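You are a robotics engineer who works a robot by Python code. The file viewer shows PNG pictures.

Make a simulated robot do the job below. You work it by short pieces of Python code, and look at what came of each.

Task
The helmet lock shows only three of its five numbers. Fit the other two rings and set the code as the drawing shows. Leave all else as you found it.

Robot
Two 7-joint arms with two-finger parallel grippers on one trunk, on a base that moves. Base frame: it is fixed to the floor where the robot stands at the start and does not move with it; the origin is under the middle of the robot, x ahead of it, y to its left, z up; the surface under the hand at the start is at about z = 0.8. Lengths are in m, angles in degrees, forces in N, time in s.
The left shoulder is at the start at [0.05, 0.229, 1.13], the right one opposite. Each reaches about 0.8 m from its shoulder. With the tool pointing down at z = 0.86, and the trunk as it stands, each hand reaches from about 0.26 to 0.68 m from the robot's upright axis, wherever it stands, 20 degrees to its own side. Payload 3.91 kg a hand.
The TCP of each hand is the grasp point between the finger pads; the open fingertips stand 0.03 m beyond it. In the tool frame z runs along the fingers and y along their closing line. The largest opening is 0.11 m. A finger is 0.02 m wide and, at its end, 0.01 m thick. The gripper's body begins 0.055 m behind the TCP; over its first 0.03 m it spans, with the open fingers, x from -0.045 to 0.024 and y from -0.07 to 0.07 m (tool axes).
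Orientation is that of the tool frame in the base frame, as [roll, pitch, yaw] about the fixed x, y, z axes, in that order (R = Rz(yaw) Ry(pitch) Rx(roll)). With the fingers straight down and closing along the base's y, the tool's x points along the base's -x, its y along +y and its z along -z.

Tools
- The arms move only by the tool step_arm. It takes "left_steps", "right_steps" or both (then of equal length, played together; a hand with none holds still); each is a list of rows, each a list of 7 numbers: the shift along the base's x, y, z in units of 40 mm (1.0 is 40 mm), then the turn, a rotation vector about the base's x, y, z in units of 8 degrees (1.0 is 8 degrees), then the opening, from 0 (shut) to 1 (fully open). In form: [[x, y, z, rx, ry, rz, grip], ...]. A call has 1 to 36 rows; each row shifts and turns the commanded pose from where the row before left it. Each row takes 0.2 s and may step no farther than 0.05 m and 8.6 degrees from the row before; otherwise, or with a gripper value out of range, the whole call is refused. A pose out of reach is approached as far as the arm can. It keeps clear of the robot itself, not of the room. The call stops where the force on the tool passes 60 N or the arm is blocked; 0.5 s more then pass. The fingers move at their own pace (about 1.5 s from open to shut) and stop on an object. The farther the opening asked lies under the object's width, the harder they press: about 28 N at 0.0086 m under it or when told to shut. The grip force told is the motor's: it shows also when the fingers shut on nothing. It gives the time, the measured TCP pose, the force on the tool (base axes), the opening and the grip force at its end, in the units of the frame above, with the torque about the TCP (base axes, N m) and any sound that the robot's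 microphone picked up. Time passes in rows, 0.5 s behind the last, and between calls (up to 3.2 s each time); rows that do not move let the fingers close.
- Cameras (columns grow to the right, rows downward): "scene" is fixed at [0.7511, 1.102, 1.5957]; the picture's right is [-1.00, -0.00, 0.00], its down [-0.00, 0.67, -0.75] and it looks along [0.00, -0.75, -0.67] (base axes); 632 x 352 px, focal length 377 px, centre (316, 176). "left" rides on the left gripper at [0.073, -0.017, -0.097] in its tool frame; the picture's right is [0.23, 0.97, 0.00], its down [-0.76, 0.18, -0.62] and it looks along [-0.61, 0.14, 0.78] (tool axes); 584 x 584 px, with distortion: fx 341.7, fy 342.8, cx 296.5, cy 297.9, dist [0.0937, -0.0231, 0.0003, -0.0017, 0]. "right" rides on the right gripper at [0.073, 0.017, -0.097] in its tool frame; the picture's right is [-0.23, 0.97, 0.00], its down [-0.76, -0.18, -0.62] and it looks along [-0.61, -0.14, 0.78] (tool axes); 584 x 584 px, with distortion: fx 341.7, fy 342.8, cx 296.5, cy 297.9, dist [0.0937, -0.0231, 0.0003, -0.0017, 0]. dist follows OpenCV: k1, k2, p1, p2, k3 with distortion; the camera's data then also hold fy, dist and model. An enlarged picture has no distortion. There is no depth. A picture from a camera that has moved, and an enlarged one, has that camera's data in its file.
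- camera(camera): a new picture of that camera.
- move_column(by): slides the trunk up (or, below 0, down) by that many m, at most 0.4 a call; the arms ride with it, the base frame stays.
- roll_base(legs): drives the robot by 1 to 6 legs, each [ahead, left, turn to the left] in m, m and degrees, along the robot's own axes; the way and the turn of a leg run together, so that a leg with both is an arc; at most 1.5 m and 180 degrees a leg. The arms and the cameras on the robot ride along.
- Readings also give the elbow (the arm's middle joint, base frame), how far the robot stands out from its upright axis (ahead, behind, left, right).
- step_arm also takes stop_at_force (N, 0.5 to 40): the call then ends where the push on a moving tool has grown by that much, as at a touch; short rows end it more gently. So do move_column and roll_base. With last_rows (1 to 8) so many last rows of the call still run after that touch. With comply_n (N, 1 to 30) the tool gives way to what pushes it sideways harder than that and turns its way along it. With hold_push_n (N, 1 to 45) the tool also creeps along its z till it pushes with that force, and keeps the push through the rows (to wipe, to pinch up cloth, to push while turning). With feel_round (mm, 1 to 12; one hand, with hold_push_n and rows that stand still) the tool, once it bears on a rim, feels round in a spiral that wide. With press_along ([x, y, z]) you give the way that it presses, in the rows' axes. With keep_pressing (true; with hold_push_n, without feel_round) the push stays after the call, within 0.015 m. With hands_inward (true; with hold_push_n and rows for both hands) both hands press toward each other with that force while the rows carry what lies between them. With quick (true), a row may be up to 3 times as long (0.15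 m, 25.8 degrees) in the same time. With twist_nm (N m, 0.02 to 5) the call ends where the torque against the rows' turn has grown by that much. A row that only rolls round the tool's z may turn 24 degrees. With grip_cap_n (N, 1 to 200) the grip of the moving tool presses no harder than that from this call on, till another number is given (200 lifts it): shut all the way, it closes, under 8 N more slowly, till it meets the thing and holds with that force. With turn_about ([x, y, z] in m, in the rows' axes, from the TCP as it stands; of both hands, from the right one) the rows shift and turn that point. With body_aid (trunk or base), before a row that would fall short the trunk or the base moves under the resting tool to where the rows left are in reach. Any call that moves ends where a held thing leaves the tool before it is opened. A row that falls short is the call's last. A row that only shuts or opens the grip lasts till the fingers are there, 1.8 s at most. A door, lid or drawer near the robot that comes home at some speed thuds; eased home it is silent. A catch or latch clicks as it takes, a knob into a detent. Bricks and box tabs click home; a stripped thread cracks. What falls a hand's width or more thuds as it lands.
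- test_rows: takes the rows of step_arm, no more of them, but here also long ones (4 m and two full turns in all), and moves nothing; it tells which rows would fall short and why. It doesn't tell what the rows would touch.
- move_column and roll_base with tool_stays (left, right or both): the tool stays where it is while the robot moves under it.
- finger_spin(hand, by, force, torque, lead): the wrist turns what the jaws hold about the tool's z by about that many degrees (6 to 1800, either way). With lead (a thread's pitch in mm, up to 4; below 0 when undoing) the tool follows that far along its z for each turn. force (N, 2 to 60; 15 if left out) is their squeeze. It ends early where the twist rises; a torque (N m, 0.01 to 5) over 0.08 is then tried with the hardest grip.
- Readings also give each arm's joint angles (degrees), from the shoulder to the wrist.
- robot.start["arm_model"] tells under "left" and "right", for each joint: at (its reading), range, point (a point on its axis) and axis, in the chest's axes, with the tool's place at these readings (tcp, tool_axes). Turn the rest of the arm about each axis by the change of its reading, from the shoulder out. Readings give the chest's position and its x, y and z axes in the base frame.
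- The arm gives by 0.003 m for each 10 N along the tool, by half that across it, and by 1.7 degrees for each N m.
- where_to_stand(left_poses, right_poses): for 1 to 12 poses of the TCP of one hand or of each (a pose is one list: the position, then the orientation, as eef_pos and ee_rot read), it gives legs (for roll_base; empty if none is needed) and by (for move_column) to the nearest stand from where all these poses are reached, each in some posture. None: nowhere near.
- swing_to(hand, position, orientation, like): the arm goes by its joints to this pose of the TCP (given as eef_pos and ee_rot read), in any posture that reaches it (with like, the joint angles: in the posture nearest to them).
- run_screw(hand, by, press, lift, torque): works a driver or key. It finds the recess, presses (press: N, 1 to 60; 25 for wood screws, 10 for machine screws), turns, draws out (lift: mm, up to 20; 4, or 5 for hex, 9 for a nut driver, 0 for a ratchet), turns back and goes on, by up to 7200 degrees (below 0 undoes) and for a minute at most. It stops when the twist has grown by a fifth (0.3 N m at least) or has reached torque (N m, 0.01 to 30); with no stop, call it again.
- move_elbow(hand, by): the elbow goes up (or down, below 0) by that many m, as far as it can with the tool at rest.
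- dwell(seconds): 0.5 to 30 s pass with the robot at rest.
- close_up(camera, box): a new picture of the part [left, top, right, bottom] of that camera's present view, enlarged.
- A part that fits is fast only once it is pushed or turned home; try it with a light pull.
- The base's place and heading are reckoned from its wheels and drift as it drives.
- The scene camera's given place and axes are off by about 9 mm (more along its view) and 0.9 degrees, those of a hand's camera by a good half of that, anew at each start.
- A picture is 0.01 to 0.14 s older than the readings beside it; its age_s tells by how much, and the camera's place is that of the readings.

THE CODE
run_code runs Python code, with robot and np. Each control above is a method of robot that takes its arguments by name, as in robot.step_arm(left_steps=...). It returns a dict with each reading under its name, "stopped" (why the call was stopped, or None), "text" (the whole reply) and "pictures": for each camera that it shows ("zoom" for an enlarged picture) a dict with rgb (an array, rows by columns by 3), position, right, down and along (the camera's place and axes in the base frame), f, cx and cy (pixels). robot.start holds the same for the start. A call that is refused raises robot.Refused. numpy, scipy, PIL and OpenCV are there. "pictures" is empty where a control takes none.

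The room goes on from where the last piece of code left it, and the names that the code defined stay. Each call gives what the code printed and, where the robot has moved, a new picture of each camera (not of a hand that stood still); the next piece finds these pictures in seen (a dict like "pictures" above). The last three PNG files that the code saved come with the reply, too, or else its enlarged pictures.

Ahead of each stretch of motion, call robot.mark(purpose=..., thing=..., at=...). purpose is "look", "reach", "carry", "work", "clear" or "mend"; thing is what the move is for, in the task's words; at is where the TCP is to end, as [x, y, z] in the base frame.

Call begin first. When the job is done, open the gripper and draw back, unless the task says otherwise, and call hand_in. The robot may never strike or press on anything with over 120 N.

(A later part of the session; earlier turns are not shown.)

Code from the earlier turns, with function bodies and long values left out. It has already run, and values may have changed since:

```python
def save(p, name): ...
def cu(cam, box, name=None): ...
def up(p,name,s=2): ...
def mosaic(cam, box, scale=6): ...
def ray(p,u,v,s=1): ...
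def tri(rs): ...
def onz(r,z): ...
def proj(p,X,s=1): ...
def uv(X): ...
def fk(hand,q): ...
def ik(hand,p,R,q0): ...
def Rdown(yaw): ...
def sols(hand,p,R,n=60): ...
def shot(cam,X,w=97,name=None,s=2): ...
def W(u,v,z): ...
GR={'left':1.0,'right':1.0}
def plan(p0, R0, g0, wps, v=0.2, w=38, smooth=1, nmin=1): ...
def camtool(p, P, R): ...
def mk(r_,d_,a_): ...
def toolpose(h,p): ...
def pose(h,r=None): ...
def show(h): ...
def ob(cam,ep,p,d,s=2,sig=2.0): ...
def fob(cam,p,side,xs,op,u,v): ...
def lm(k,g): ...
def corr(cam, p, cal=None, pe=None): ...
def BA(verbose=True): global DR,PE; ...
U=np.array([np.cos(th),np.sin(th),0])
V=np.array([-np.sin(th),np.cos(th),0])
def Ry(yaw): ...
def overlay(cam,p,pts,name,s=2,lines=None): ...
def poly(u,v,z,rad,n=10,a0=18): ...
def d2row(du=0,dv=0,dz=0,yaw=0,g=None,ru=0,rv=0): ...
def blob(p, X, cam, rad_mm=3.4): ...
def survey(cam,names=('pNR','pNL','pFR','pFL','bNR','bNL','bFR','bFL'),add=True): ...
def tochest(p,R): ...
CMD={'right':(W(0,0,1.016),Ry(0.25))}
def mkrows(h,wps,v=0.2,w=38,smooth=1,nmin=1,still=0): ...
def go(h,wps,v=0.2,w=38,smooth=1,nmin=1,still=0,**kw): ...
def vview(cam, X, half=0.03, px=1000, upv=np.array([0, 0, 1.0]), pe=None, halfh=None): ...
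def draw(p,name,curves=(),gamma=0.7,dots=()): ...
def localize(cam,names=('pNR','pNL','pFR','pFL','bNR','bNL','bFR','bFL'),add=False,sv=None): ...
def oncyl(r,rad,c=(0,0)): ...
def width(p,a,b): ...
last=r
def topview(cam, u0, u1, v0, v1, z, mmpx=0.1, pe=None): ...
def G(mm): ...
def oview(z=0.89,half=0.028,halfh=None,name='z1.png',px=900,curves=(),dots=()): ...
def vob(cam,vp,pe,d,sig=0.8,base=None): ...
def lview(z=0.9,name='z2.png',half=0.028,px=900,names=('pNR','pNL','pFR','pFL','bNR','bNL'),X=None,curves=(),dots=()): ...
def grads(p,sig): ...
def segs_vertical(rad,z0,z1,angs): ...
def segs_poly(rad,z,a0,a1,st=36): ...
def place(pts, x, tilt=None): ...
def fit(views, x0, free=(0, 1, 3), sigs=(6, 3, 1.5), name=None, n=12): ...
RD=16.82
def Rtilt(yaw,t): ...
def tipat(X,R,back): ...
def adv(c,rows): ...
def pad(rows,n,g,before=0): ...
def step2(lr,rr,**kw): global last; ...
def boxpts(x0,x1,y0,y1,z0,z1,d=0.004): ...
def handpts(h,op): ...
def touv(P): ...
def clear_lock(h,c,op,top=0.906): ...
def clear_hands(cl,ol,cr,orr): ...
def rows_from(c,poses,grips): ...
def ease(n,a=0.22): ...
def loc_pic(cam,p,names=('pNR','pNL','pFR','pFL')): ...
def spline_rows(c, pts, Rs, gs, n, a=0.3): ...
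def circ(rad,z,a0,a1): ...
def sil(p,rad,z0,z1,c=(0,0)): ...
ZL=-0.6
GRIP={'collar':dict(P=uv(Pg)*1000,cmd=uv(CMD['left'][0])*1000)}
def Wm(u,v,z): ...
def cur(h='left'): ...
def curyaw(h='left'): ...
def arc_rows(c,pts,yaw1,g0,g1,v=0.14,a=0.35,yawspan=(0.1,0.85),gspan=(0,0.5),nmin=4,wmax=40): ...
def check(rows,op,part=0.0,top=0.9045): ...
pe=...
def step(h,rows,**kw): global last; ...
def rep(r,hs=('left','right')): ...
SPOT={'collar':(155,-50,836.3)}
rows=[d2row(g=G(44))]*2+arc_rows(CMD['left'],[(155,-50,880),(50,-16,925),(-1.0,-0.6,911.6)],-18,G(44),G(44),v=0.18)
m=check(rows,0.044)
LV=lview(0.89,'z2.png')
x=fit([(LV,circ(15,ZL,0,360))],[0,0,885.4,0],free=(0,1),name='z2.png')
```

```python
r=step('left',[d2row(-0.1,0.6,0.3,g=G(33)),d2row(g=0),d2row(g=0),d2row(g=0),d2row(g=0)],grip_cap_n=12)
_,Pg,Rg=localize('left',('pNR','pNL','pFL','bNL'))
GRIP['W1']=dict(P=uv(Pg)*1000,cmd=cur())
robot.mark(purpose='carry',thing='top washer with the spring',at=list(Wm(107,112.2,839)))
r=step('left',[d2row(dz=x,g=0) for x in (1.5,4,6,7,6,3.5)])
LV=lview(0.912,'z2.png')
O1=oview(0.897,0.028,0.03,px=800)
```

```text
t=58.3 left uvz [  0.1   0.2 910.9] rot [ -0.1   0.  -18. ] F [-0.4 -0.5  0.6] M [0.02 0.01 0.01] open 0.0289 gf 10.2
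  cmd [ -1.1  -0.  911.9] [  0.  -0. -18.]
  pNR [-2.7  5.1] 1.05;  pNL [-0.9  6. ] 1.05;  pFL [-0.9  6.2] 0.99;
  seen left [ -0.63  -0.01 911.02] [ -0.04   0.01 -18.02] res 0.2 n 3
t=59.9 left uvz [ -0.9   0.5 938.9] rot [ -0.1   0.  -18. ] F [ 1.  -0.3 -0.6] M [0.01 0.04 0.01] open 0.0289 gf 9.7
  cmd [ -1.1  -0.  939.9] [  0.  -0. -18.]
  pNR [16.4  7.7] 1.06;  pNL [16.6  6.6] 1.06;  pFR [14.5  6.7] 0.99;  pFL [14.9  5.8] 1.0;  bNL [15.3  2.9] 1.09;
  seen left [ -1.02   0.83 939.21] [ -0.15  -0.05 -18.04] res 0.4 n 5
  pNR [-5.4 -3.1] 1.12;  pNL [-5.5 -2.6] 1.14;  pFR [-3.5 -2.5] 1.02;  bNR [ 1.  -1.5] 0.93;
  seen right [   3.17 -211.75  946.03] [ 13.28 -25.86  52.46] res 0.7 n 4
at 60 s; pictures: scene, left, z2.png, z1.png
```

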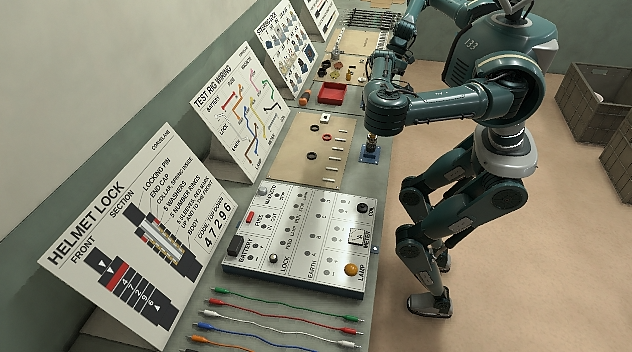

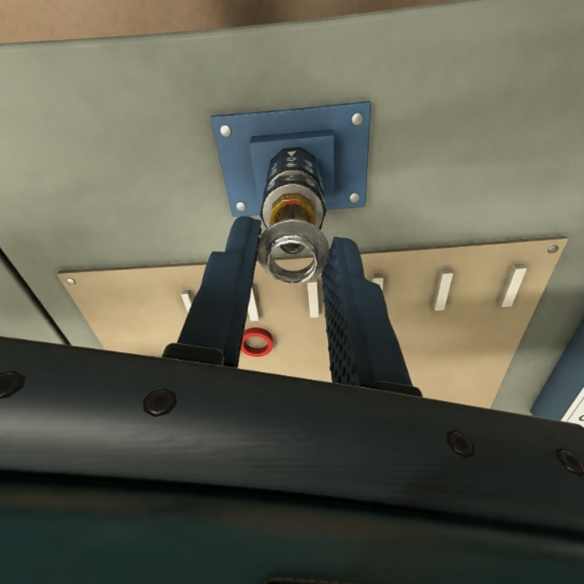

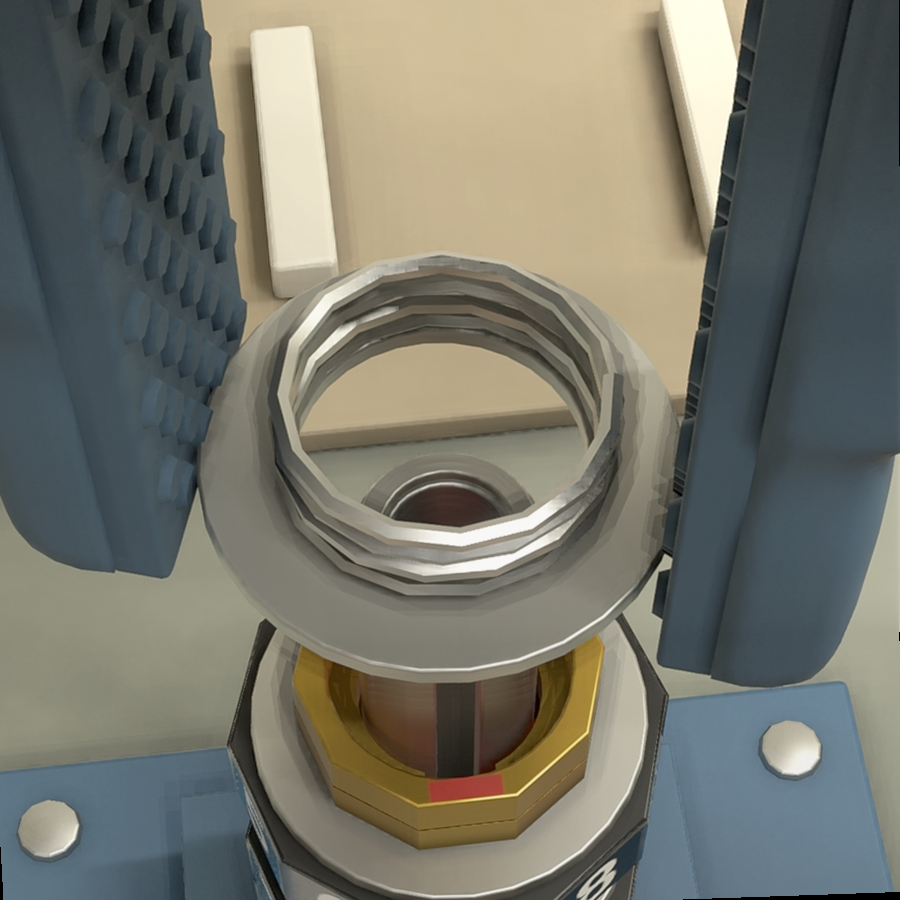

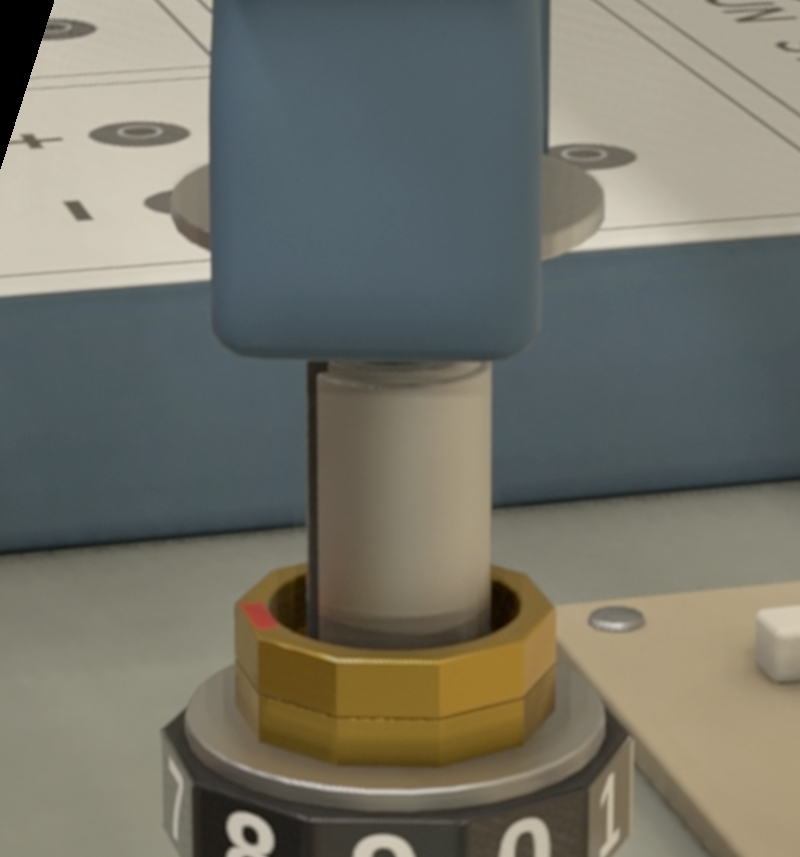

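```python
rows=arc_rows(CMD['left'],[(45,45,944),(107,112.5,900),(107,112.5,842)],-18,0,0,v=0.15,a=0.4)
m=check(rows,0.029,0.0); assert m[0]>3.5
r=step('left',rows)
LV=vview('left',Wm(107,112.5,812),0.035,900); draw(LV,'z1.png')
Sa=shot('scene',Wm(107,112.5,815),105,'z2.png')
```

```text
clear lock,stand,bench,panel,hands,part [ 5.6 87.3  7.  52.6 98.1  6.2] rows 12
t=62.5 left uvz [107.2 113.5 840.8] rot [ -0.1   0.1 -18. ] F [ 0.7 -0.5 -0.3] M [ 0.02 -0.01 -0.01] open 0.0289 gf 10.0
  cmd [107.  112.5 842. ] [  0.  -0. -18.]
at 63 s; pictures: scene, left, z1.png, z2.png
```

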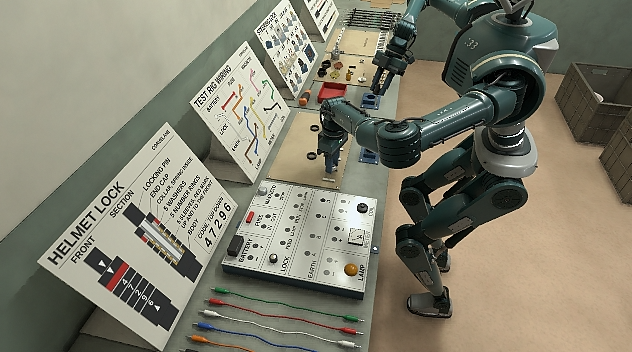

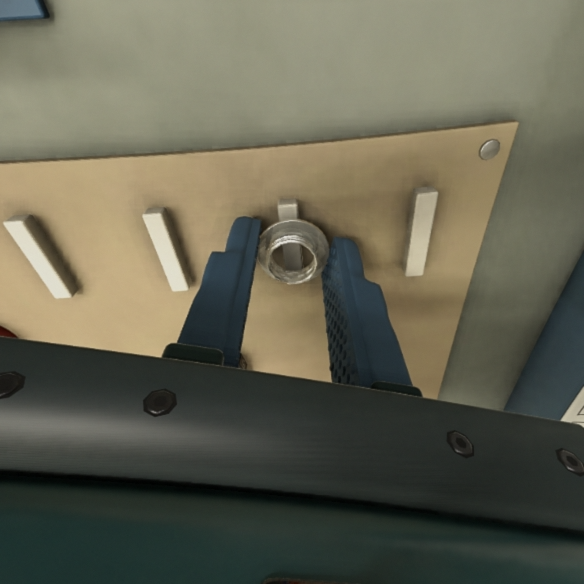

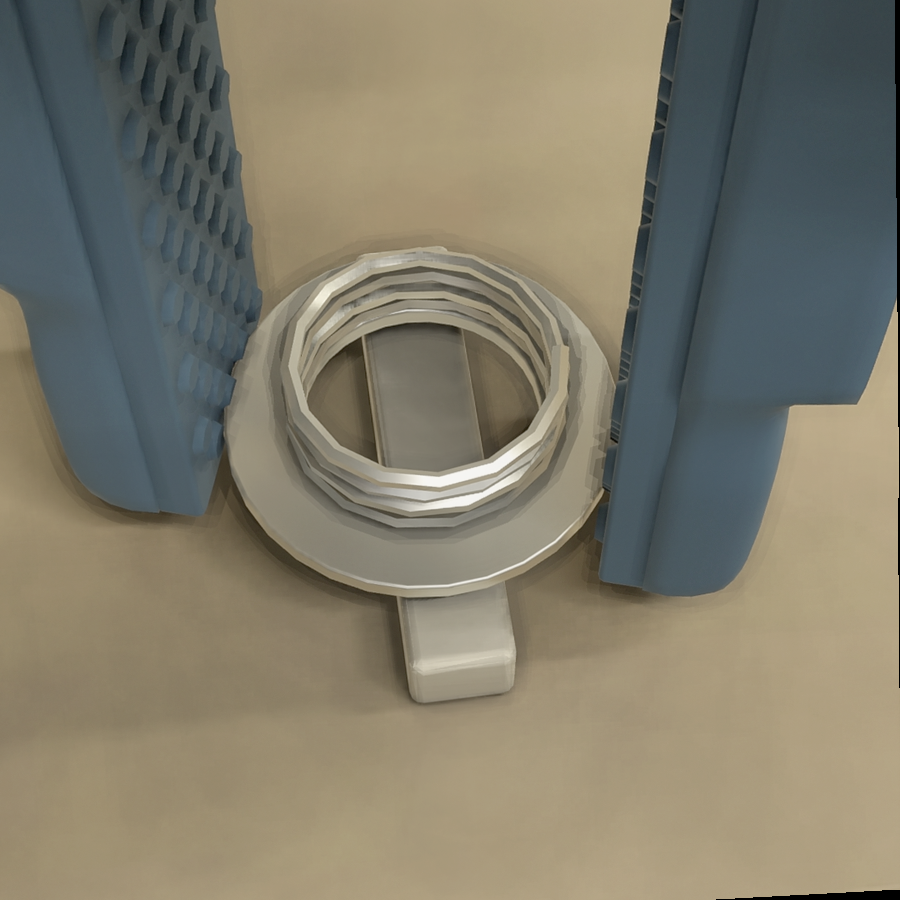

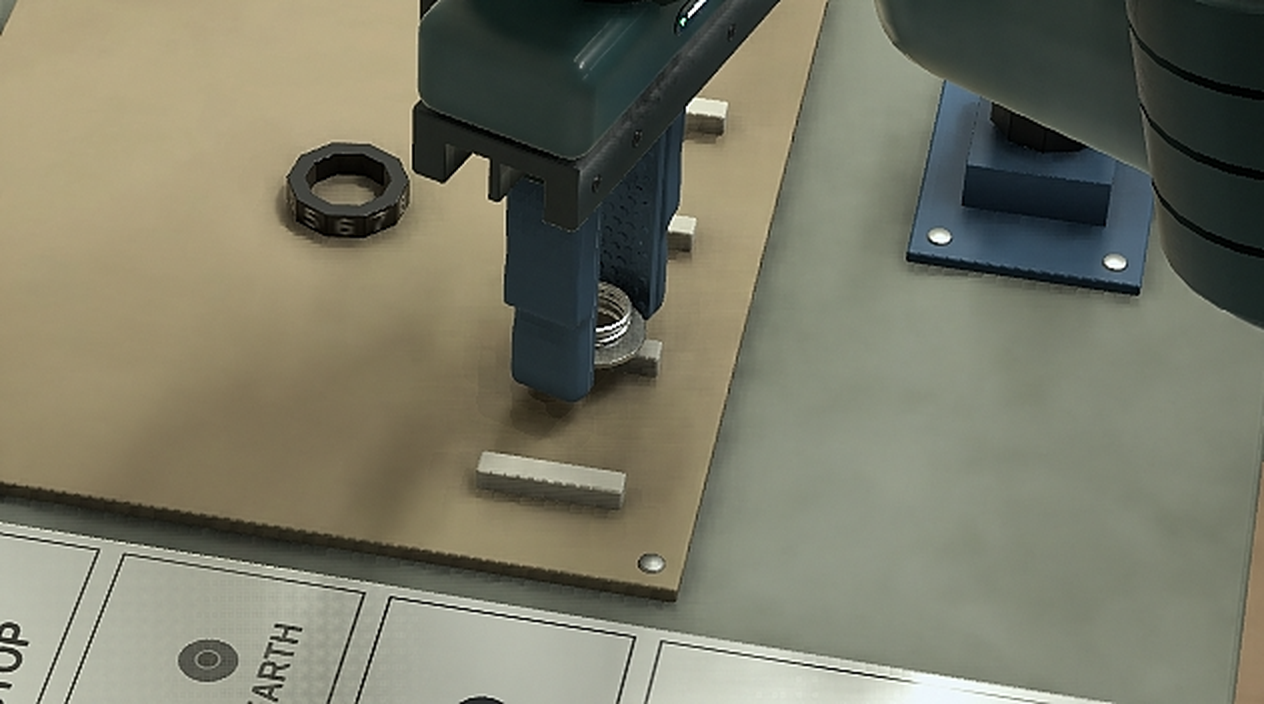

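```python
r=step('left',[d2row(0,-0.7,-1,g=0)]+[d2row(dz=-1,g=0)]*5,stop_at_force=2.0)
show('left')
LV=vview('left',Wm(107,112.5,812),0.035,900); draw(LV,'z1.png')
```

```text
t=64.2 left uvz [107.7 111.2 836.9] rot [ -0.1   0.  -18. ] F [-0.3 -0.3 -1. ] M [-0.02  0.02  0.04] open 0.0288 gf 9.5
  !! ["stopped in row 6 (left hand): the force on the tool changed by as much as was asked; the commanded pose now lies on the row's line, as far along as the tool got"]
  cmd [107.   111.8  838.63] [  0.  -0. -18.]
left now uvz [107.41 112.19 840.36] rot [ -0.09   0.02 -18.07]
at 64 s; pictures: scene, z1.png
```

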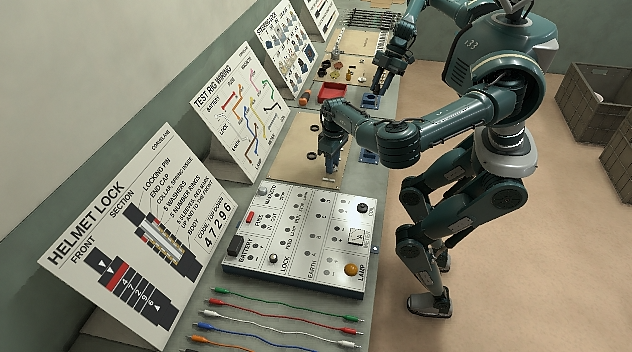

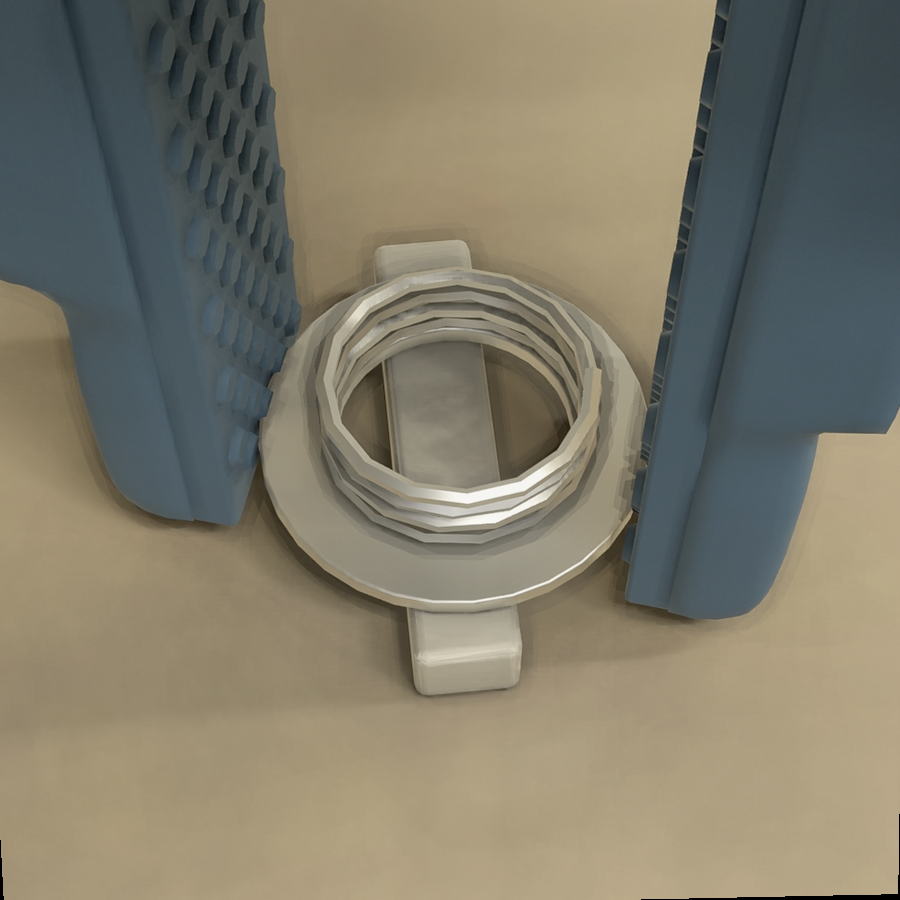

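```python
def tview(z=0.027,half=0.03,px=900,name=None):
    # picture of what lies between the left fingers, in the hand's own frame (as if at the lock, yaw -18, TCP at z=900)
    base=robot.camera(camera='left')['pictures']['left']; P,R=toolpose('left',base)
    P0,R0=Wm(0,0,900),Ry(-18)
    pe=np.r_[P0-P,(R0*R.inv()).as_rotvec()]
    p=vview('left',P0+R0.apply([0,0,z]),half,px,pe=pe)
    if name: draw(p,name)
    return p
T0=tview(); x0=fit([(T0,circ(15,0,30,330))],[0,0,873.8,0],free=(0,1,2)); print('held',x0, fit([(T0,circ(15,0,30,330))],[0,0,873.8,0],free=(0,1)))
robot.mark(purpose='clear',thing='top washer with the spring',at=list(CMD['left'][0]))
r=step('left',[d2row(g=G(36)),d2row(g=G(44))])
T1=tview(); x1=fit([(T1,circ(15,0,30,330))],[0,0,873.8,0],free=(0,1,2),name='z1.png'); print('free',x1, fit([(T1,circ(15,0,30,330))],[0,0,873.8,0],free=(0,1)))
SPOT['W1']=cur()
```

```text
held [ -0.9522   0.0172 874.9817   0.    ] [ -0.423   -0.0203 873.8      0.    ]
t=65.1 left uvz [107.7 111.4 836.8] rot [ -0.1   0.  -18. ] F [ 0.1 -0.1  0.4] M [ 0.01  0.02 -0.02] open 0.0433 gf 0.0
  cmd [107.   111.8  838.63] [  0.  -0. -18.]
free [ -0.7074  -0.0409 874.5118   0.    ] [  0.2423  -0.1369 873.8      0.    ]
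at 65 s; pictures: scene, left, z1.png
```

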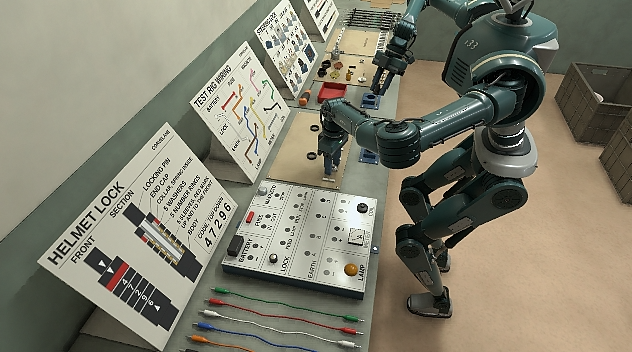

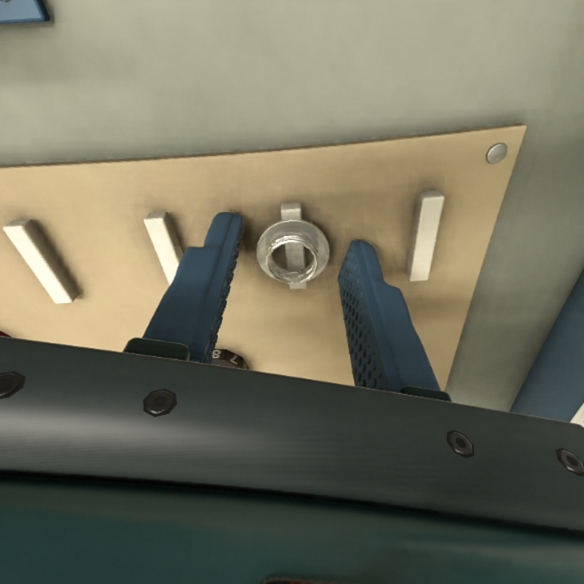

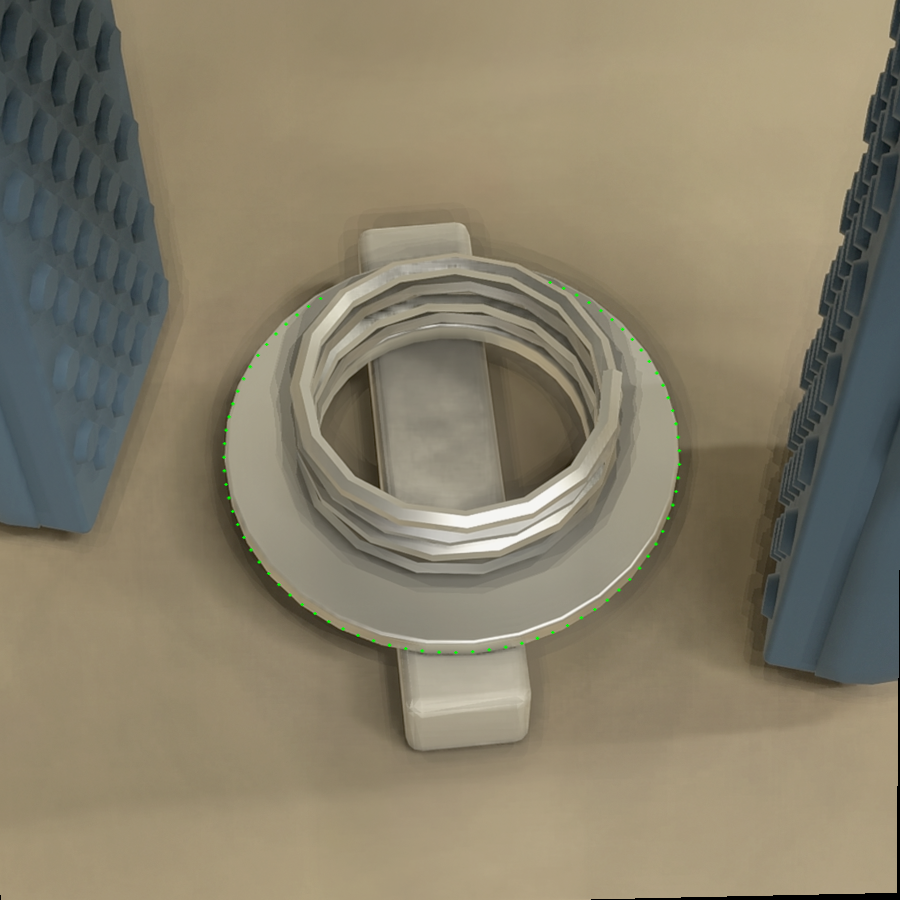

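```python
rows=arc_rows(CMD['left'],[(107,111.8,900),(45,47,962),(-1.0,-0.3,955),(-1.0,-0.3,898.2)],-18,G(44),G(44),v=0.2,a=0.3)
m=check(rows,0.044); assert m[0]>3.0
robot.mark(purpose='reach',thing='number ring 7 with its washer and the top sleeve',at=list(Wm(-1,-0.3,898)))
r=step('left',rows)
LV=lview(0.882,'z2.png')
O1=oview(0.875,0.028,0.035,px=800)
RS=11.4
xs=fit([(LV,segs_poly(RS,ZL,54,306))],[-0.4,0,883.9,0],free=(0,1,3),name='z2.png'); print('S1',xs)
xw=fit([(LV,circ(15,ZL,60,300))],[-0.4,0,875.9,0],free=(0,1)); print('W2',xw)
xr=fit([(LV,segs_poly(RD,ZL,90,270))],[-0.4,0,874.4,0],free=(0,1,3),name='z3.png',sigs=(3,1.5)); print('R2',xr)
```

```text
clear lock,stand,bench,panel,hands,part [ 4.6 49.2 10.2 55.7 95.3 17.8] rows 10
t=67.6 left uvz [ -0.7   1.2 896.8] rot [ -0.1   0.1 -18. ] F [-0.2 -1.1 -0.3] M [ 0.03 -0.01 -0.02] open 0.0433 gf 0.0
  cmd [ -1.   -0.3 898.2] [  0.  -0. -18.]
  pNR [9.2 9.3] 1.05;  pNL [ 8.2 11.5] 1.04;  pFL [6.3 9.7] 0.99;
  seen left [ -0.74   0.66 897.19] [ -0.1   -0.02 -18.02] res 0.4 n 3
  pNR [-5.3 -3.4] 1.12;  pNL [-5.1 -2.6] 1.16;  pFR [-3.4 -2.7] 1.01;  bNR [ 0.7 -1.8] 0.93;
  seen right [   3.07 -211.69  946.01] [ 13.27 -25.85  52.46] res 0.8 n 4
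S1 [ -0.3783  -0.0167 883.9      0.7706]
W2 [ -0.4423   0.0822 875.9      0.    ]
R2 [ -0.7699   0.005  874.4      0.1485]
at 68 s; pictures: scene, left, z1.png, z2.png, z3.png
```

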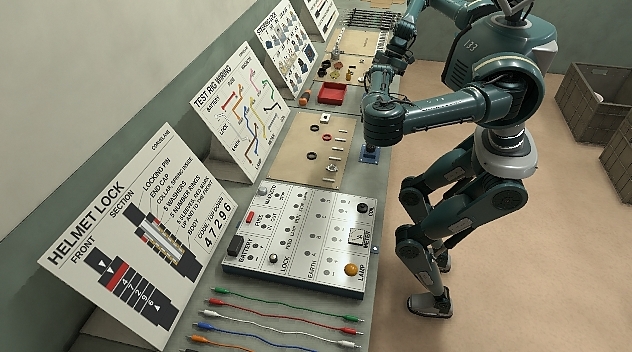

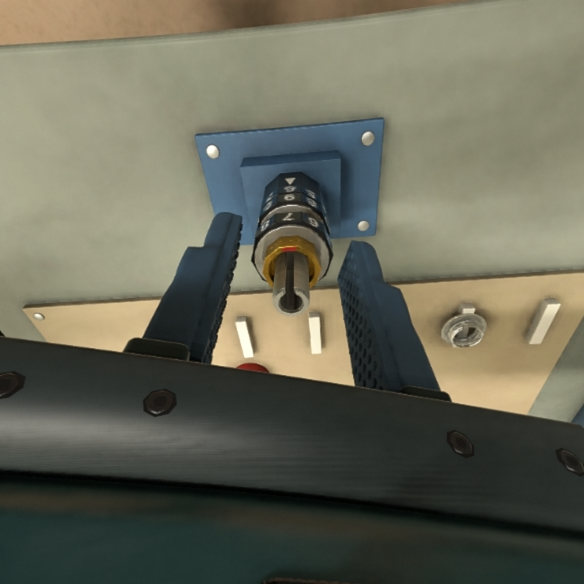

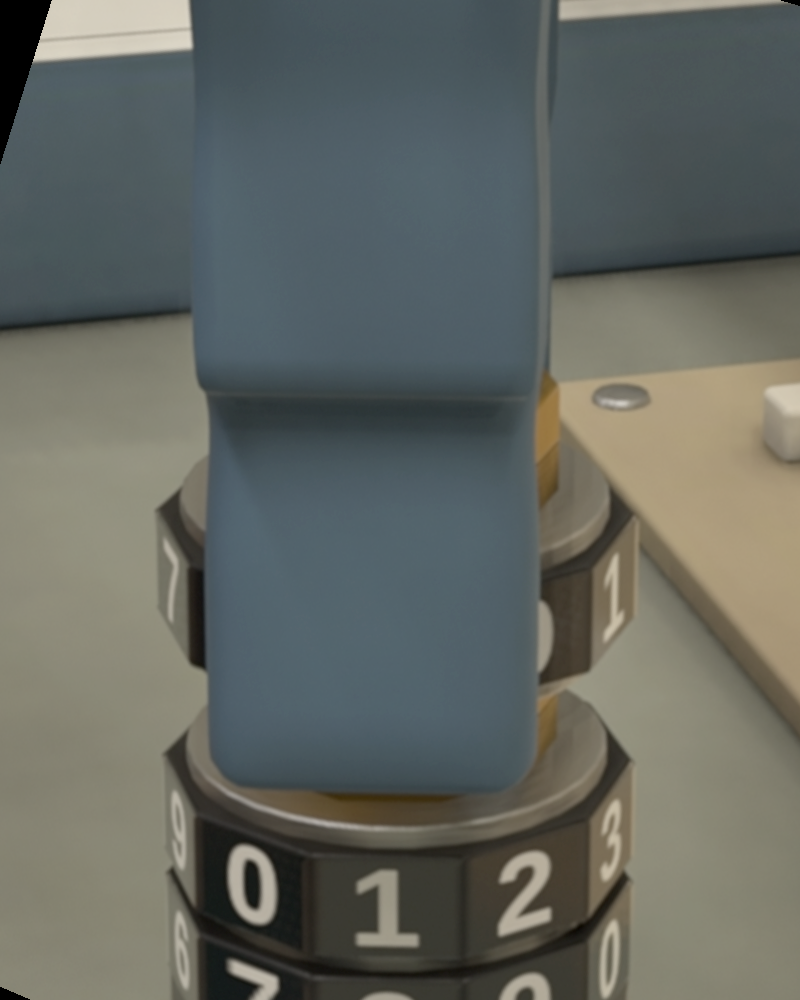

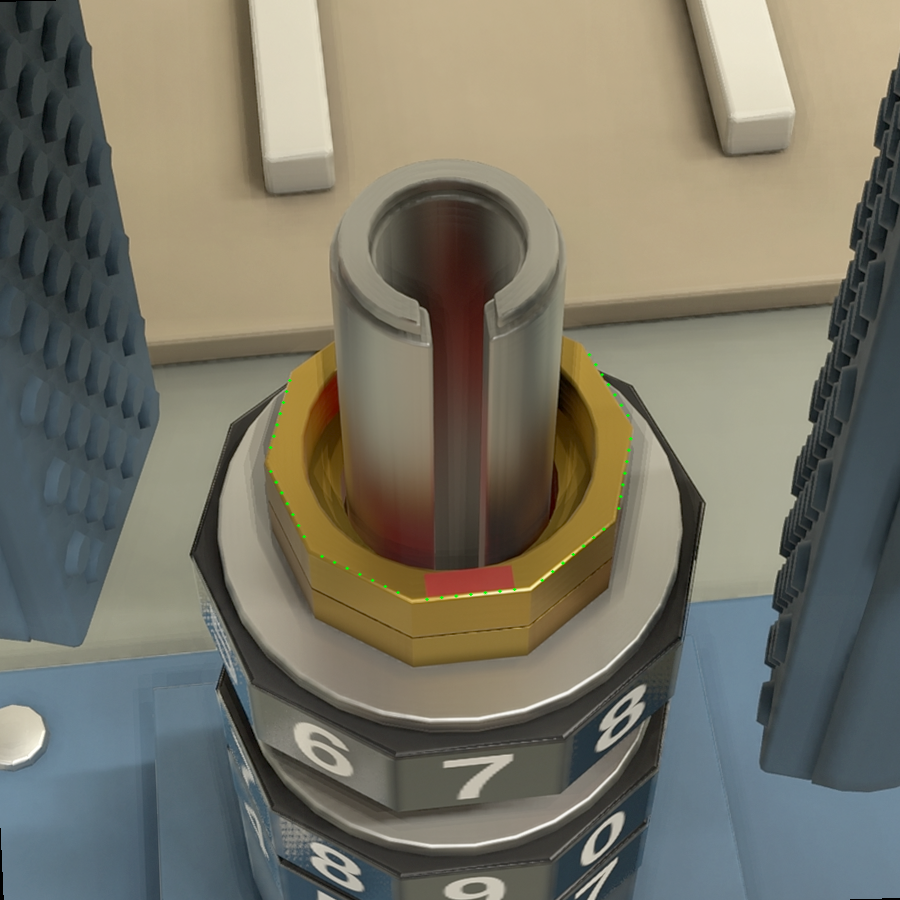

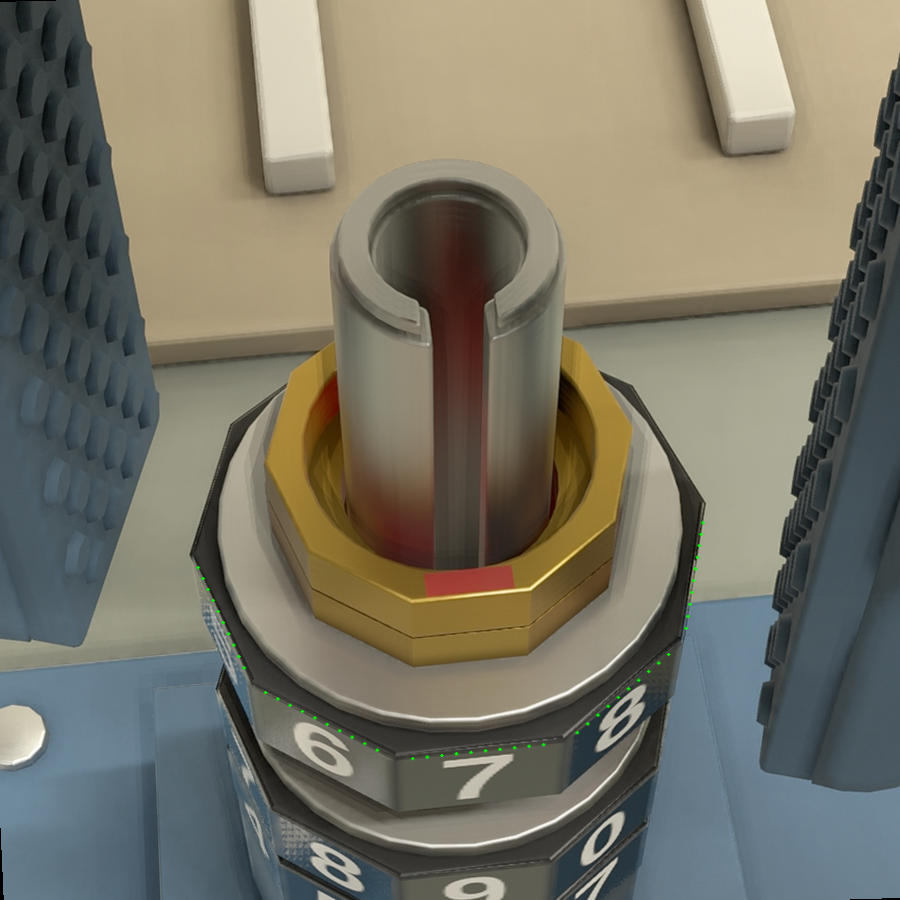

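```python
r=step('left',[d2row(0.3,-0.6,0,g=G(35)),d2row(g=0),d2row(g=0),d2row(g=0),d2row(g=0)],grip_cap_n=18)
_,Pg,Rg=localize('left',('pNR','pNL','pFL','bNL'))
GRIP['R2']=dict(P=uv(Pg)*1000,cmd=cur())
robot.mark(purpose='carry',thing='number ring 7 with its washer and the top sleeve',at=list(Wm(155,5,836)))
r=step('left',[d2row(dz=x,g=0) for x in (1.5,4,6,7,7,7,6,4,1.5)])
LV=lview(0.915,'z2.png')
O1=oview(0.89,0.028,0.045,px=700)
zz=uv(LV['P'])[2]*1000-GRIP['R2']['P'][2]
xs=fit([(LV,segs_poly(RS,ZL,-18,342))],[-0.4,0,883.9+zz,0],free=(0,1,3),name='z2.png'); print('S1',xs)
xw=fit([(LV,circ(15,ZL,60,300))],[-0.4,0,875.9+zz,0],free=(0,1)); print('W2',xw)
xr=fit([(LV,segs_poly(RD,ZL,126,234))],[-0.7,0,874.4+zz,0],free=(0,1,3),sigs=(3,1.5)); print('R2',xr)
```

```text
t=69.3 left uvz [  0.5  -0.7 897.2] rot [ -0.1   0.1 -18. ] F [-0.7  0.5 -0.6] M [ 0.02  0.05 -0.02] open 0.0314 gf 16.2
  cmd [ -0.7  -0.9 898.2] [  0.  -0. -18.]
  pNR [1.6 8.8] 1.05;  pNL [5.7 9.9] 1.05;  pFL [ 4.5 10.5] 0.99;
  seen left [  0.76  -0.6  897.76] [  0.03   0.17 -18.  ] res 0.2 n 3
t=71.4 left uvz [  0.3  -2.3 941.5] rot [ -0.1   0.1 -18. ] F [ 0.2 -0.6 -0.3] M [ 0.   -0.01  0.05] open 0.0314 gf 16.1
  cmd [ -0.7  -0.9 942.2] [  0.  -0. -18.]
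  pNR [4.7 3.3] 1.08;  pNL [9.7 3. ] 1.07;  pFR [4.5 5.5] 0.99;  pFL [8.4 5. ] 1.0;  bNR [0.1 8. ] 1.01;  bNL [13.8  5.4] 1.08;
  seen left [ -0.09  -1.17 941.71] [ -0.09   0.06 -18.02] res 0.4 n 6
  pNR [-4.8 -3.2] 1.12;  pNL [-4.8 -2.7] 1.15;  pFR [-2.9 -2.7] 1.02;  bNR [ 1.4 -1.7] 0.93;
  seen right [   3.11 -211.78  946.02] [ 13.27 -25.86  52.46] res 0.7 n 4
S1 [ -0.4029  -0.7094 927.8477   0.0562]
W2 [ -3.4987  -0.2373 919.8477   0.    ]
R2 [ -0.1651   0.5536 918.3477   1.1411]
at 71 s; pictures: scene, left, z1.png, z2.png
```

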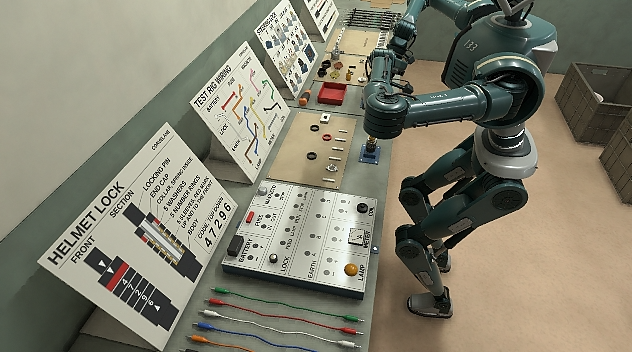

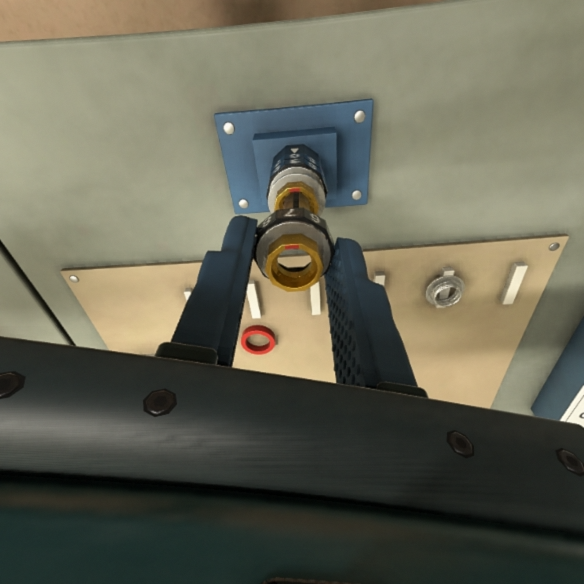

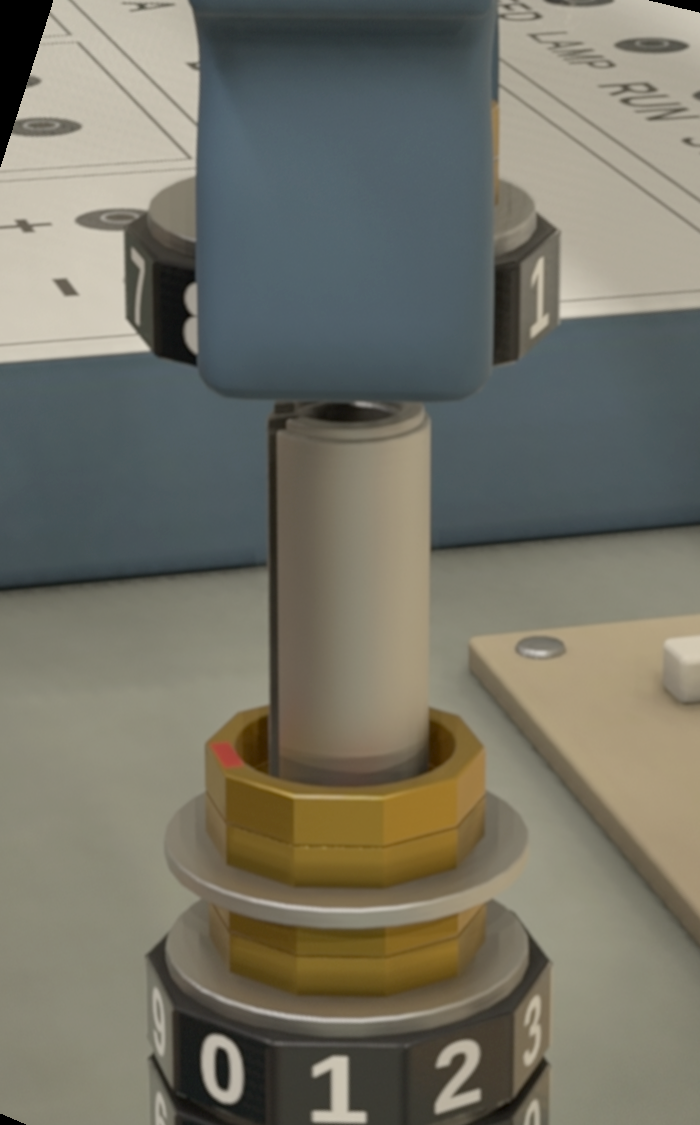

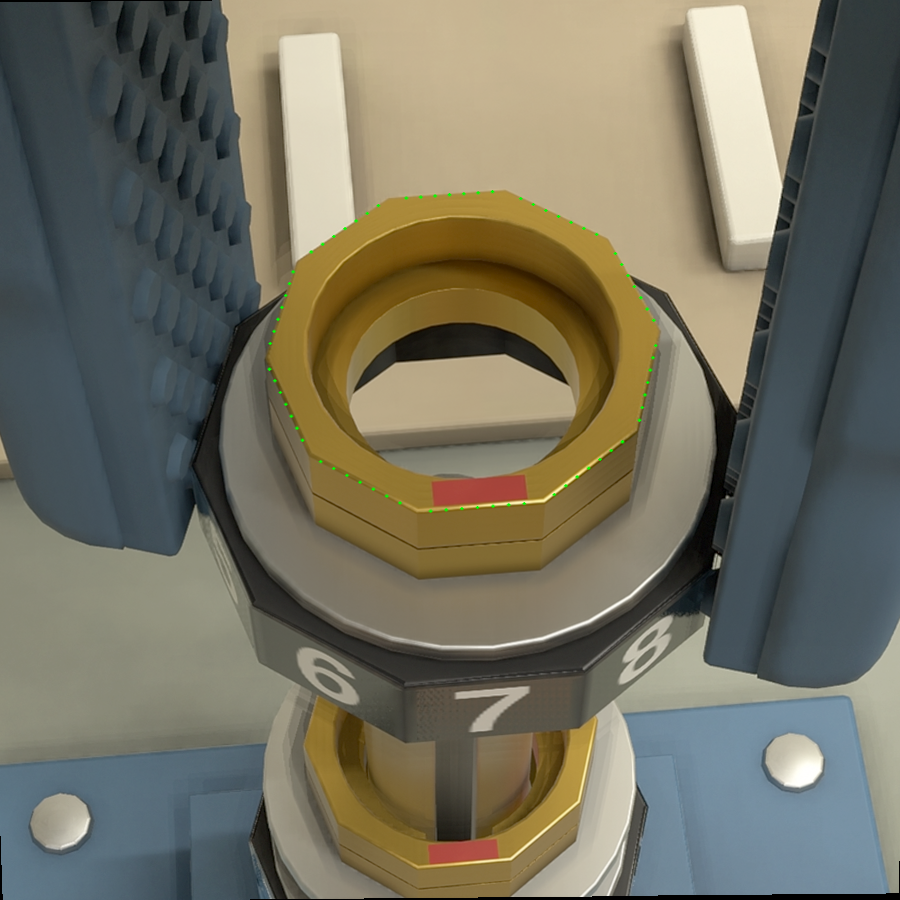

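```python
TR2=tview(0.022); draw(TR2,'z2.png')
rows=arc_rows(CMD['left'],[(60,2,946),(155,8,900),(155,8,840.5)],-18,0,0,v=0.15,a=0.4)
m=check(rows,0.031,0.002); assert m[0]>3.5
r=step('left',rows)
r=step('left',[d2row(dz=-1.0,g=0)]*7,stop_at_force=2.0)
T1=tview(0.022,name='z1.png')
```

```text
clear lock,stand,bench,panel,hands,part [  7.9  93.4   5.5 135.9  95.8   6.5] rows 12
t=74.3 left uvz [154.7   8.7 840.2] rot [ -0.   -0.2 -18.1] F [ 0.6 -0.2 -0.5] M [-0.01 -0.    0.  ] open 0.0314 gf 16.2
  cmd [155.    8.  840.5] [  0.  -0. -18.]
t=76.1 left uvz [155.7   8.  836.8] rot [ -0.   -0.2 -18.1] F [-0.6 -0.4 -0.4] M [0.01 0.   0.  ] open 0.0314 gf 16.6
  !! ["stopped in row 7 (left hand): the force on the tool changed by as much as was asked; the commanded pose now lies on the row's line, as far along as the tool got"]
  cmd [155.     8.   837.06] [  0.  -0. -18.]
at 76 s; pictures: scene, left, z2.png, z1.png
```

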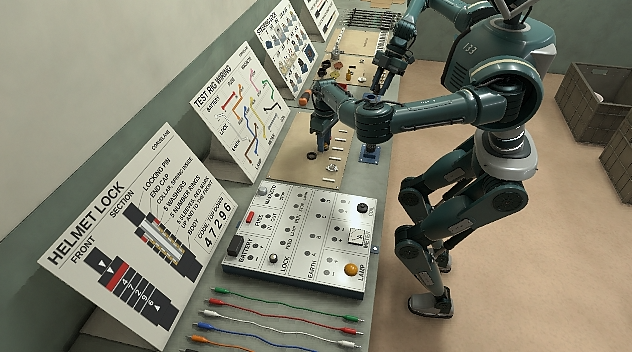

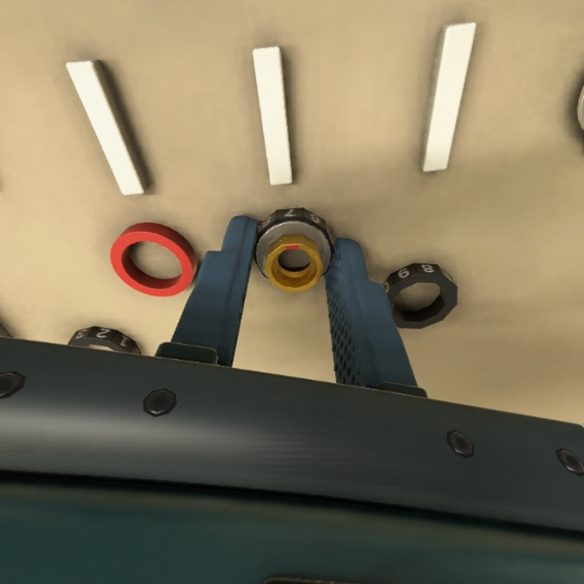

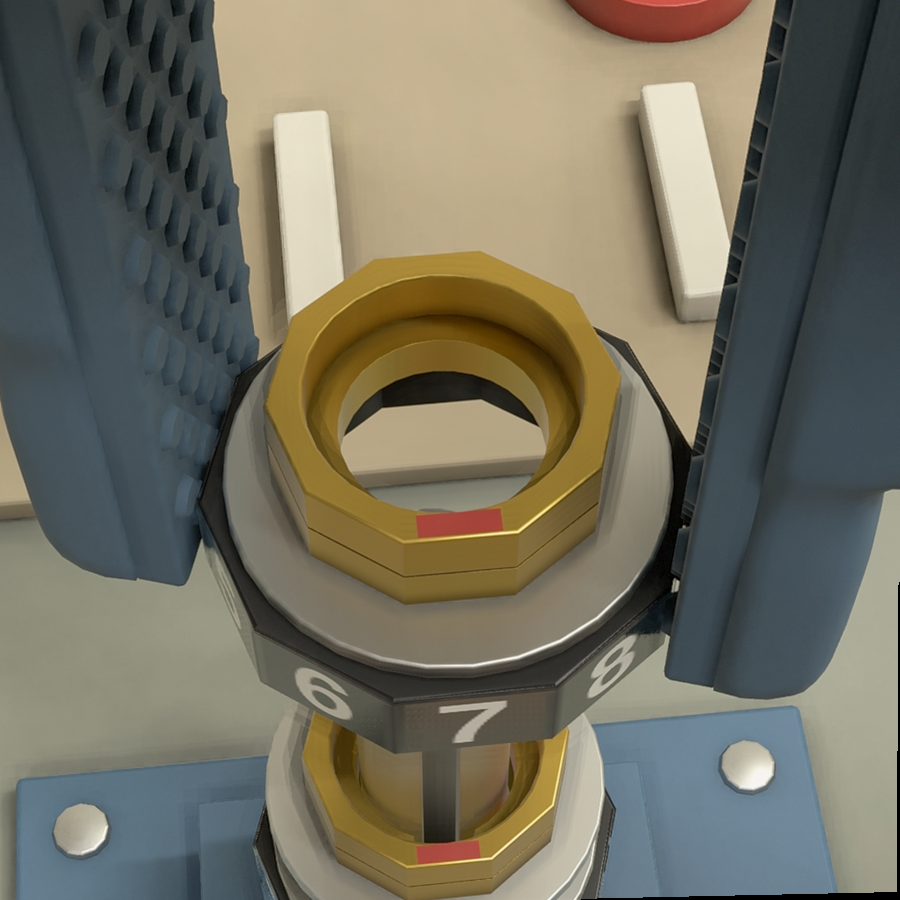

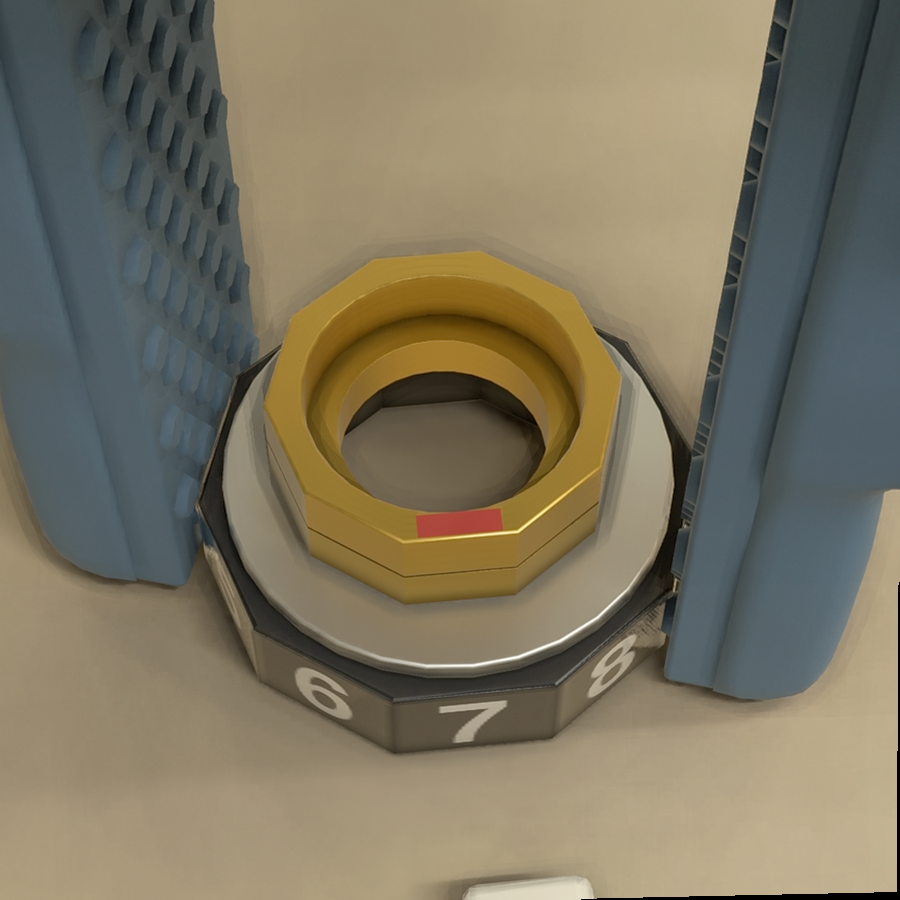

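```python
SPOT['R2']=cur()
robot.mark(purpose='reach',thing='third washer with the second sleeve',at=list(Wm(-0.6,-0.4,893)))
rows=[d2row(g=G(38)),d2row(g=G(44))]+arc_rows(CMD['left'],[(155,8,915),(60,0,962),(-0.8,-0.4,955),(-0.8,-0.4,893.2)],-18,G(44),G(44),v=0.2,a=0.3)
m=check(rows,0.044); assert m[0]>3.0
r=step('left',rows); print(r['left_joint angles'])
LV=lview(0.875,'z2.png')
O1=oview(0.87,0.028,0.04,px=700)
xs=fit([(LV,segs_poly(RS,ZL,54,306))],[-0.4,0,874.4,0],free=(0,1,3),name='z2.png'); print('S2',xs)
def washer(z=0,a0=60): return circ(15,z,a0,360-a0)+circ(15,z-1.5,126,234)
xw=fit([(LV,washer(ZL))],[-0.4,0,866.4,0],free=(0,1),sigs=(3,1.5),name='z3.png'); print('W3',xw)
```

```text
clear lock,stand,bench,panel,hands,part [  4.6  44.2   2.1 134.7  95.6  16.7] rows 12
t=79.3 left uvz [ -0.5  -0.5 892.2] rot [  0.1  -0.2 -18. ] F [0.2 0.1 0.1] M [-0.01 -0.01 -0.03] open 0.0446 gf 0.1
  cmd [ -0.8  -0.4 893.2] [  0.  -0. -18.]
[88.4, 35.6, -97.8, 123.4, 83.9, -83.5, 70.9]
  pNR [-2.5  5.5] 1.03;  pNL [-3.5  4.4] 1.04;  pFL [-2.3  3.6] 0.98;
  seen left [ -0.9   -0.39 892.13] [  0.11  -0.18 -17.98] res 0.2 n 3
  pNR [-5.  -2.6] 1.11;  pNL [-5.2 -2.1] 1.17;  pFR [-3.3 -2. ] 1.01;  bNR [ 1. -1.] 0.92;
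  seen right [   3.2  -211.74  946.03] [ 13.27 -25.87  52.47] res 0.8 n 4
S2 [ -0.5154  -0.0546 874.4      0.3662]
W3 [ -0.1957   0.0915 866.4      0.    ]
at 79 s; pictures: scene, left, z1.png, z2.png, z3.png
```

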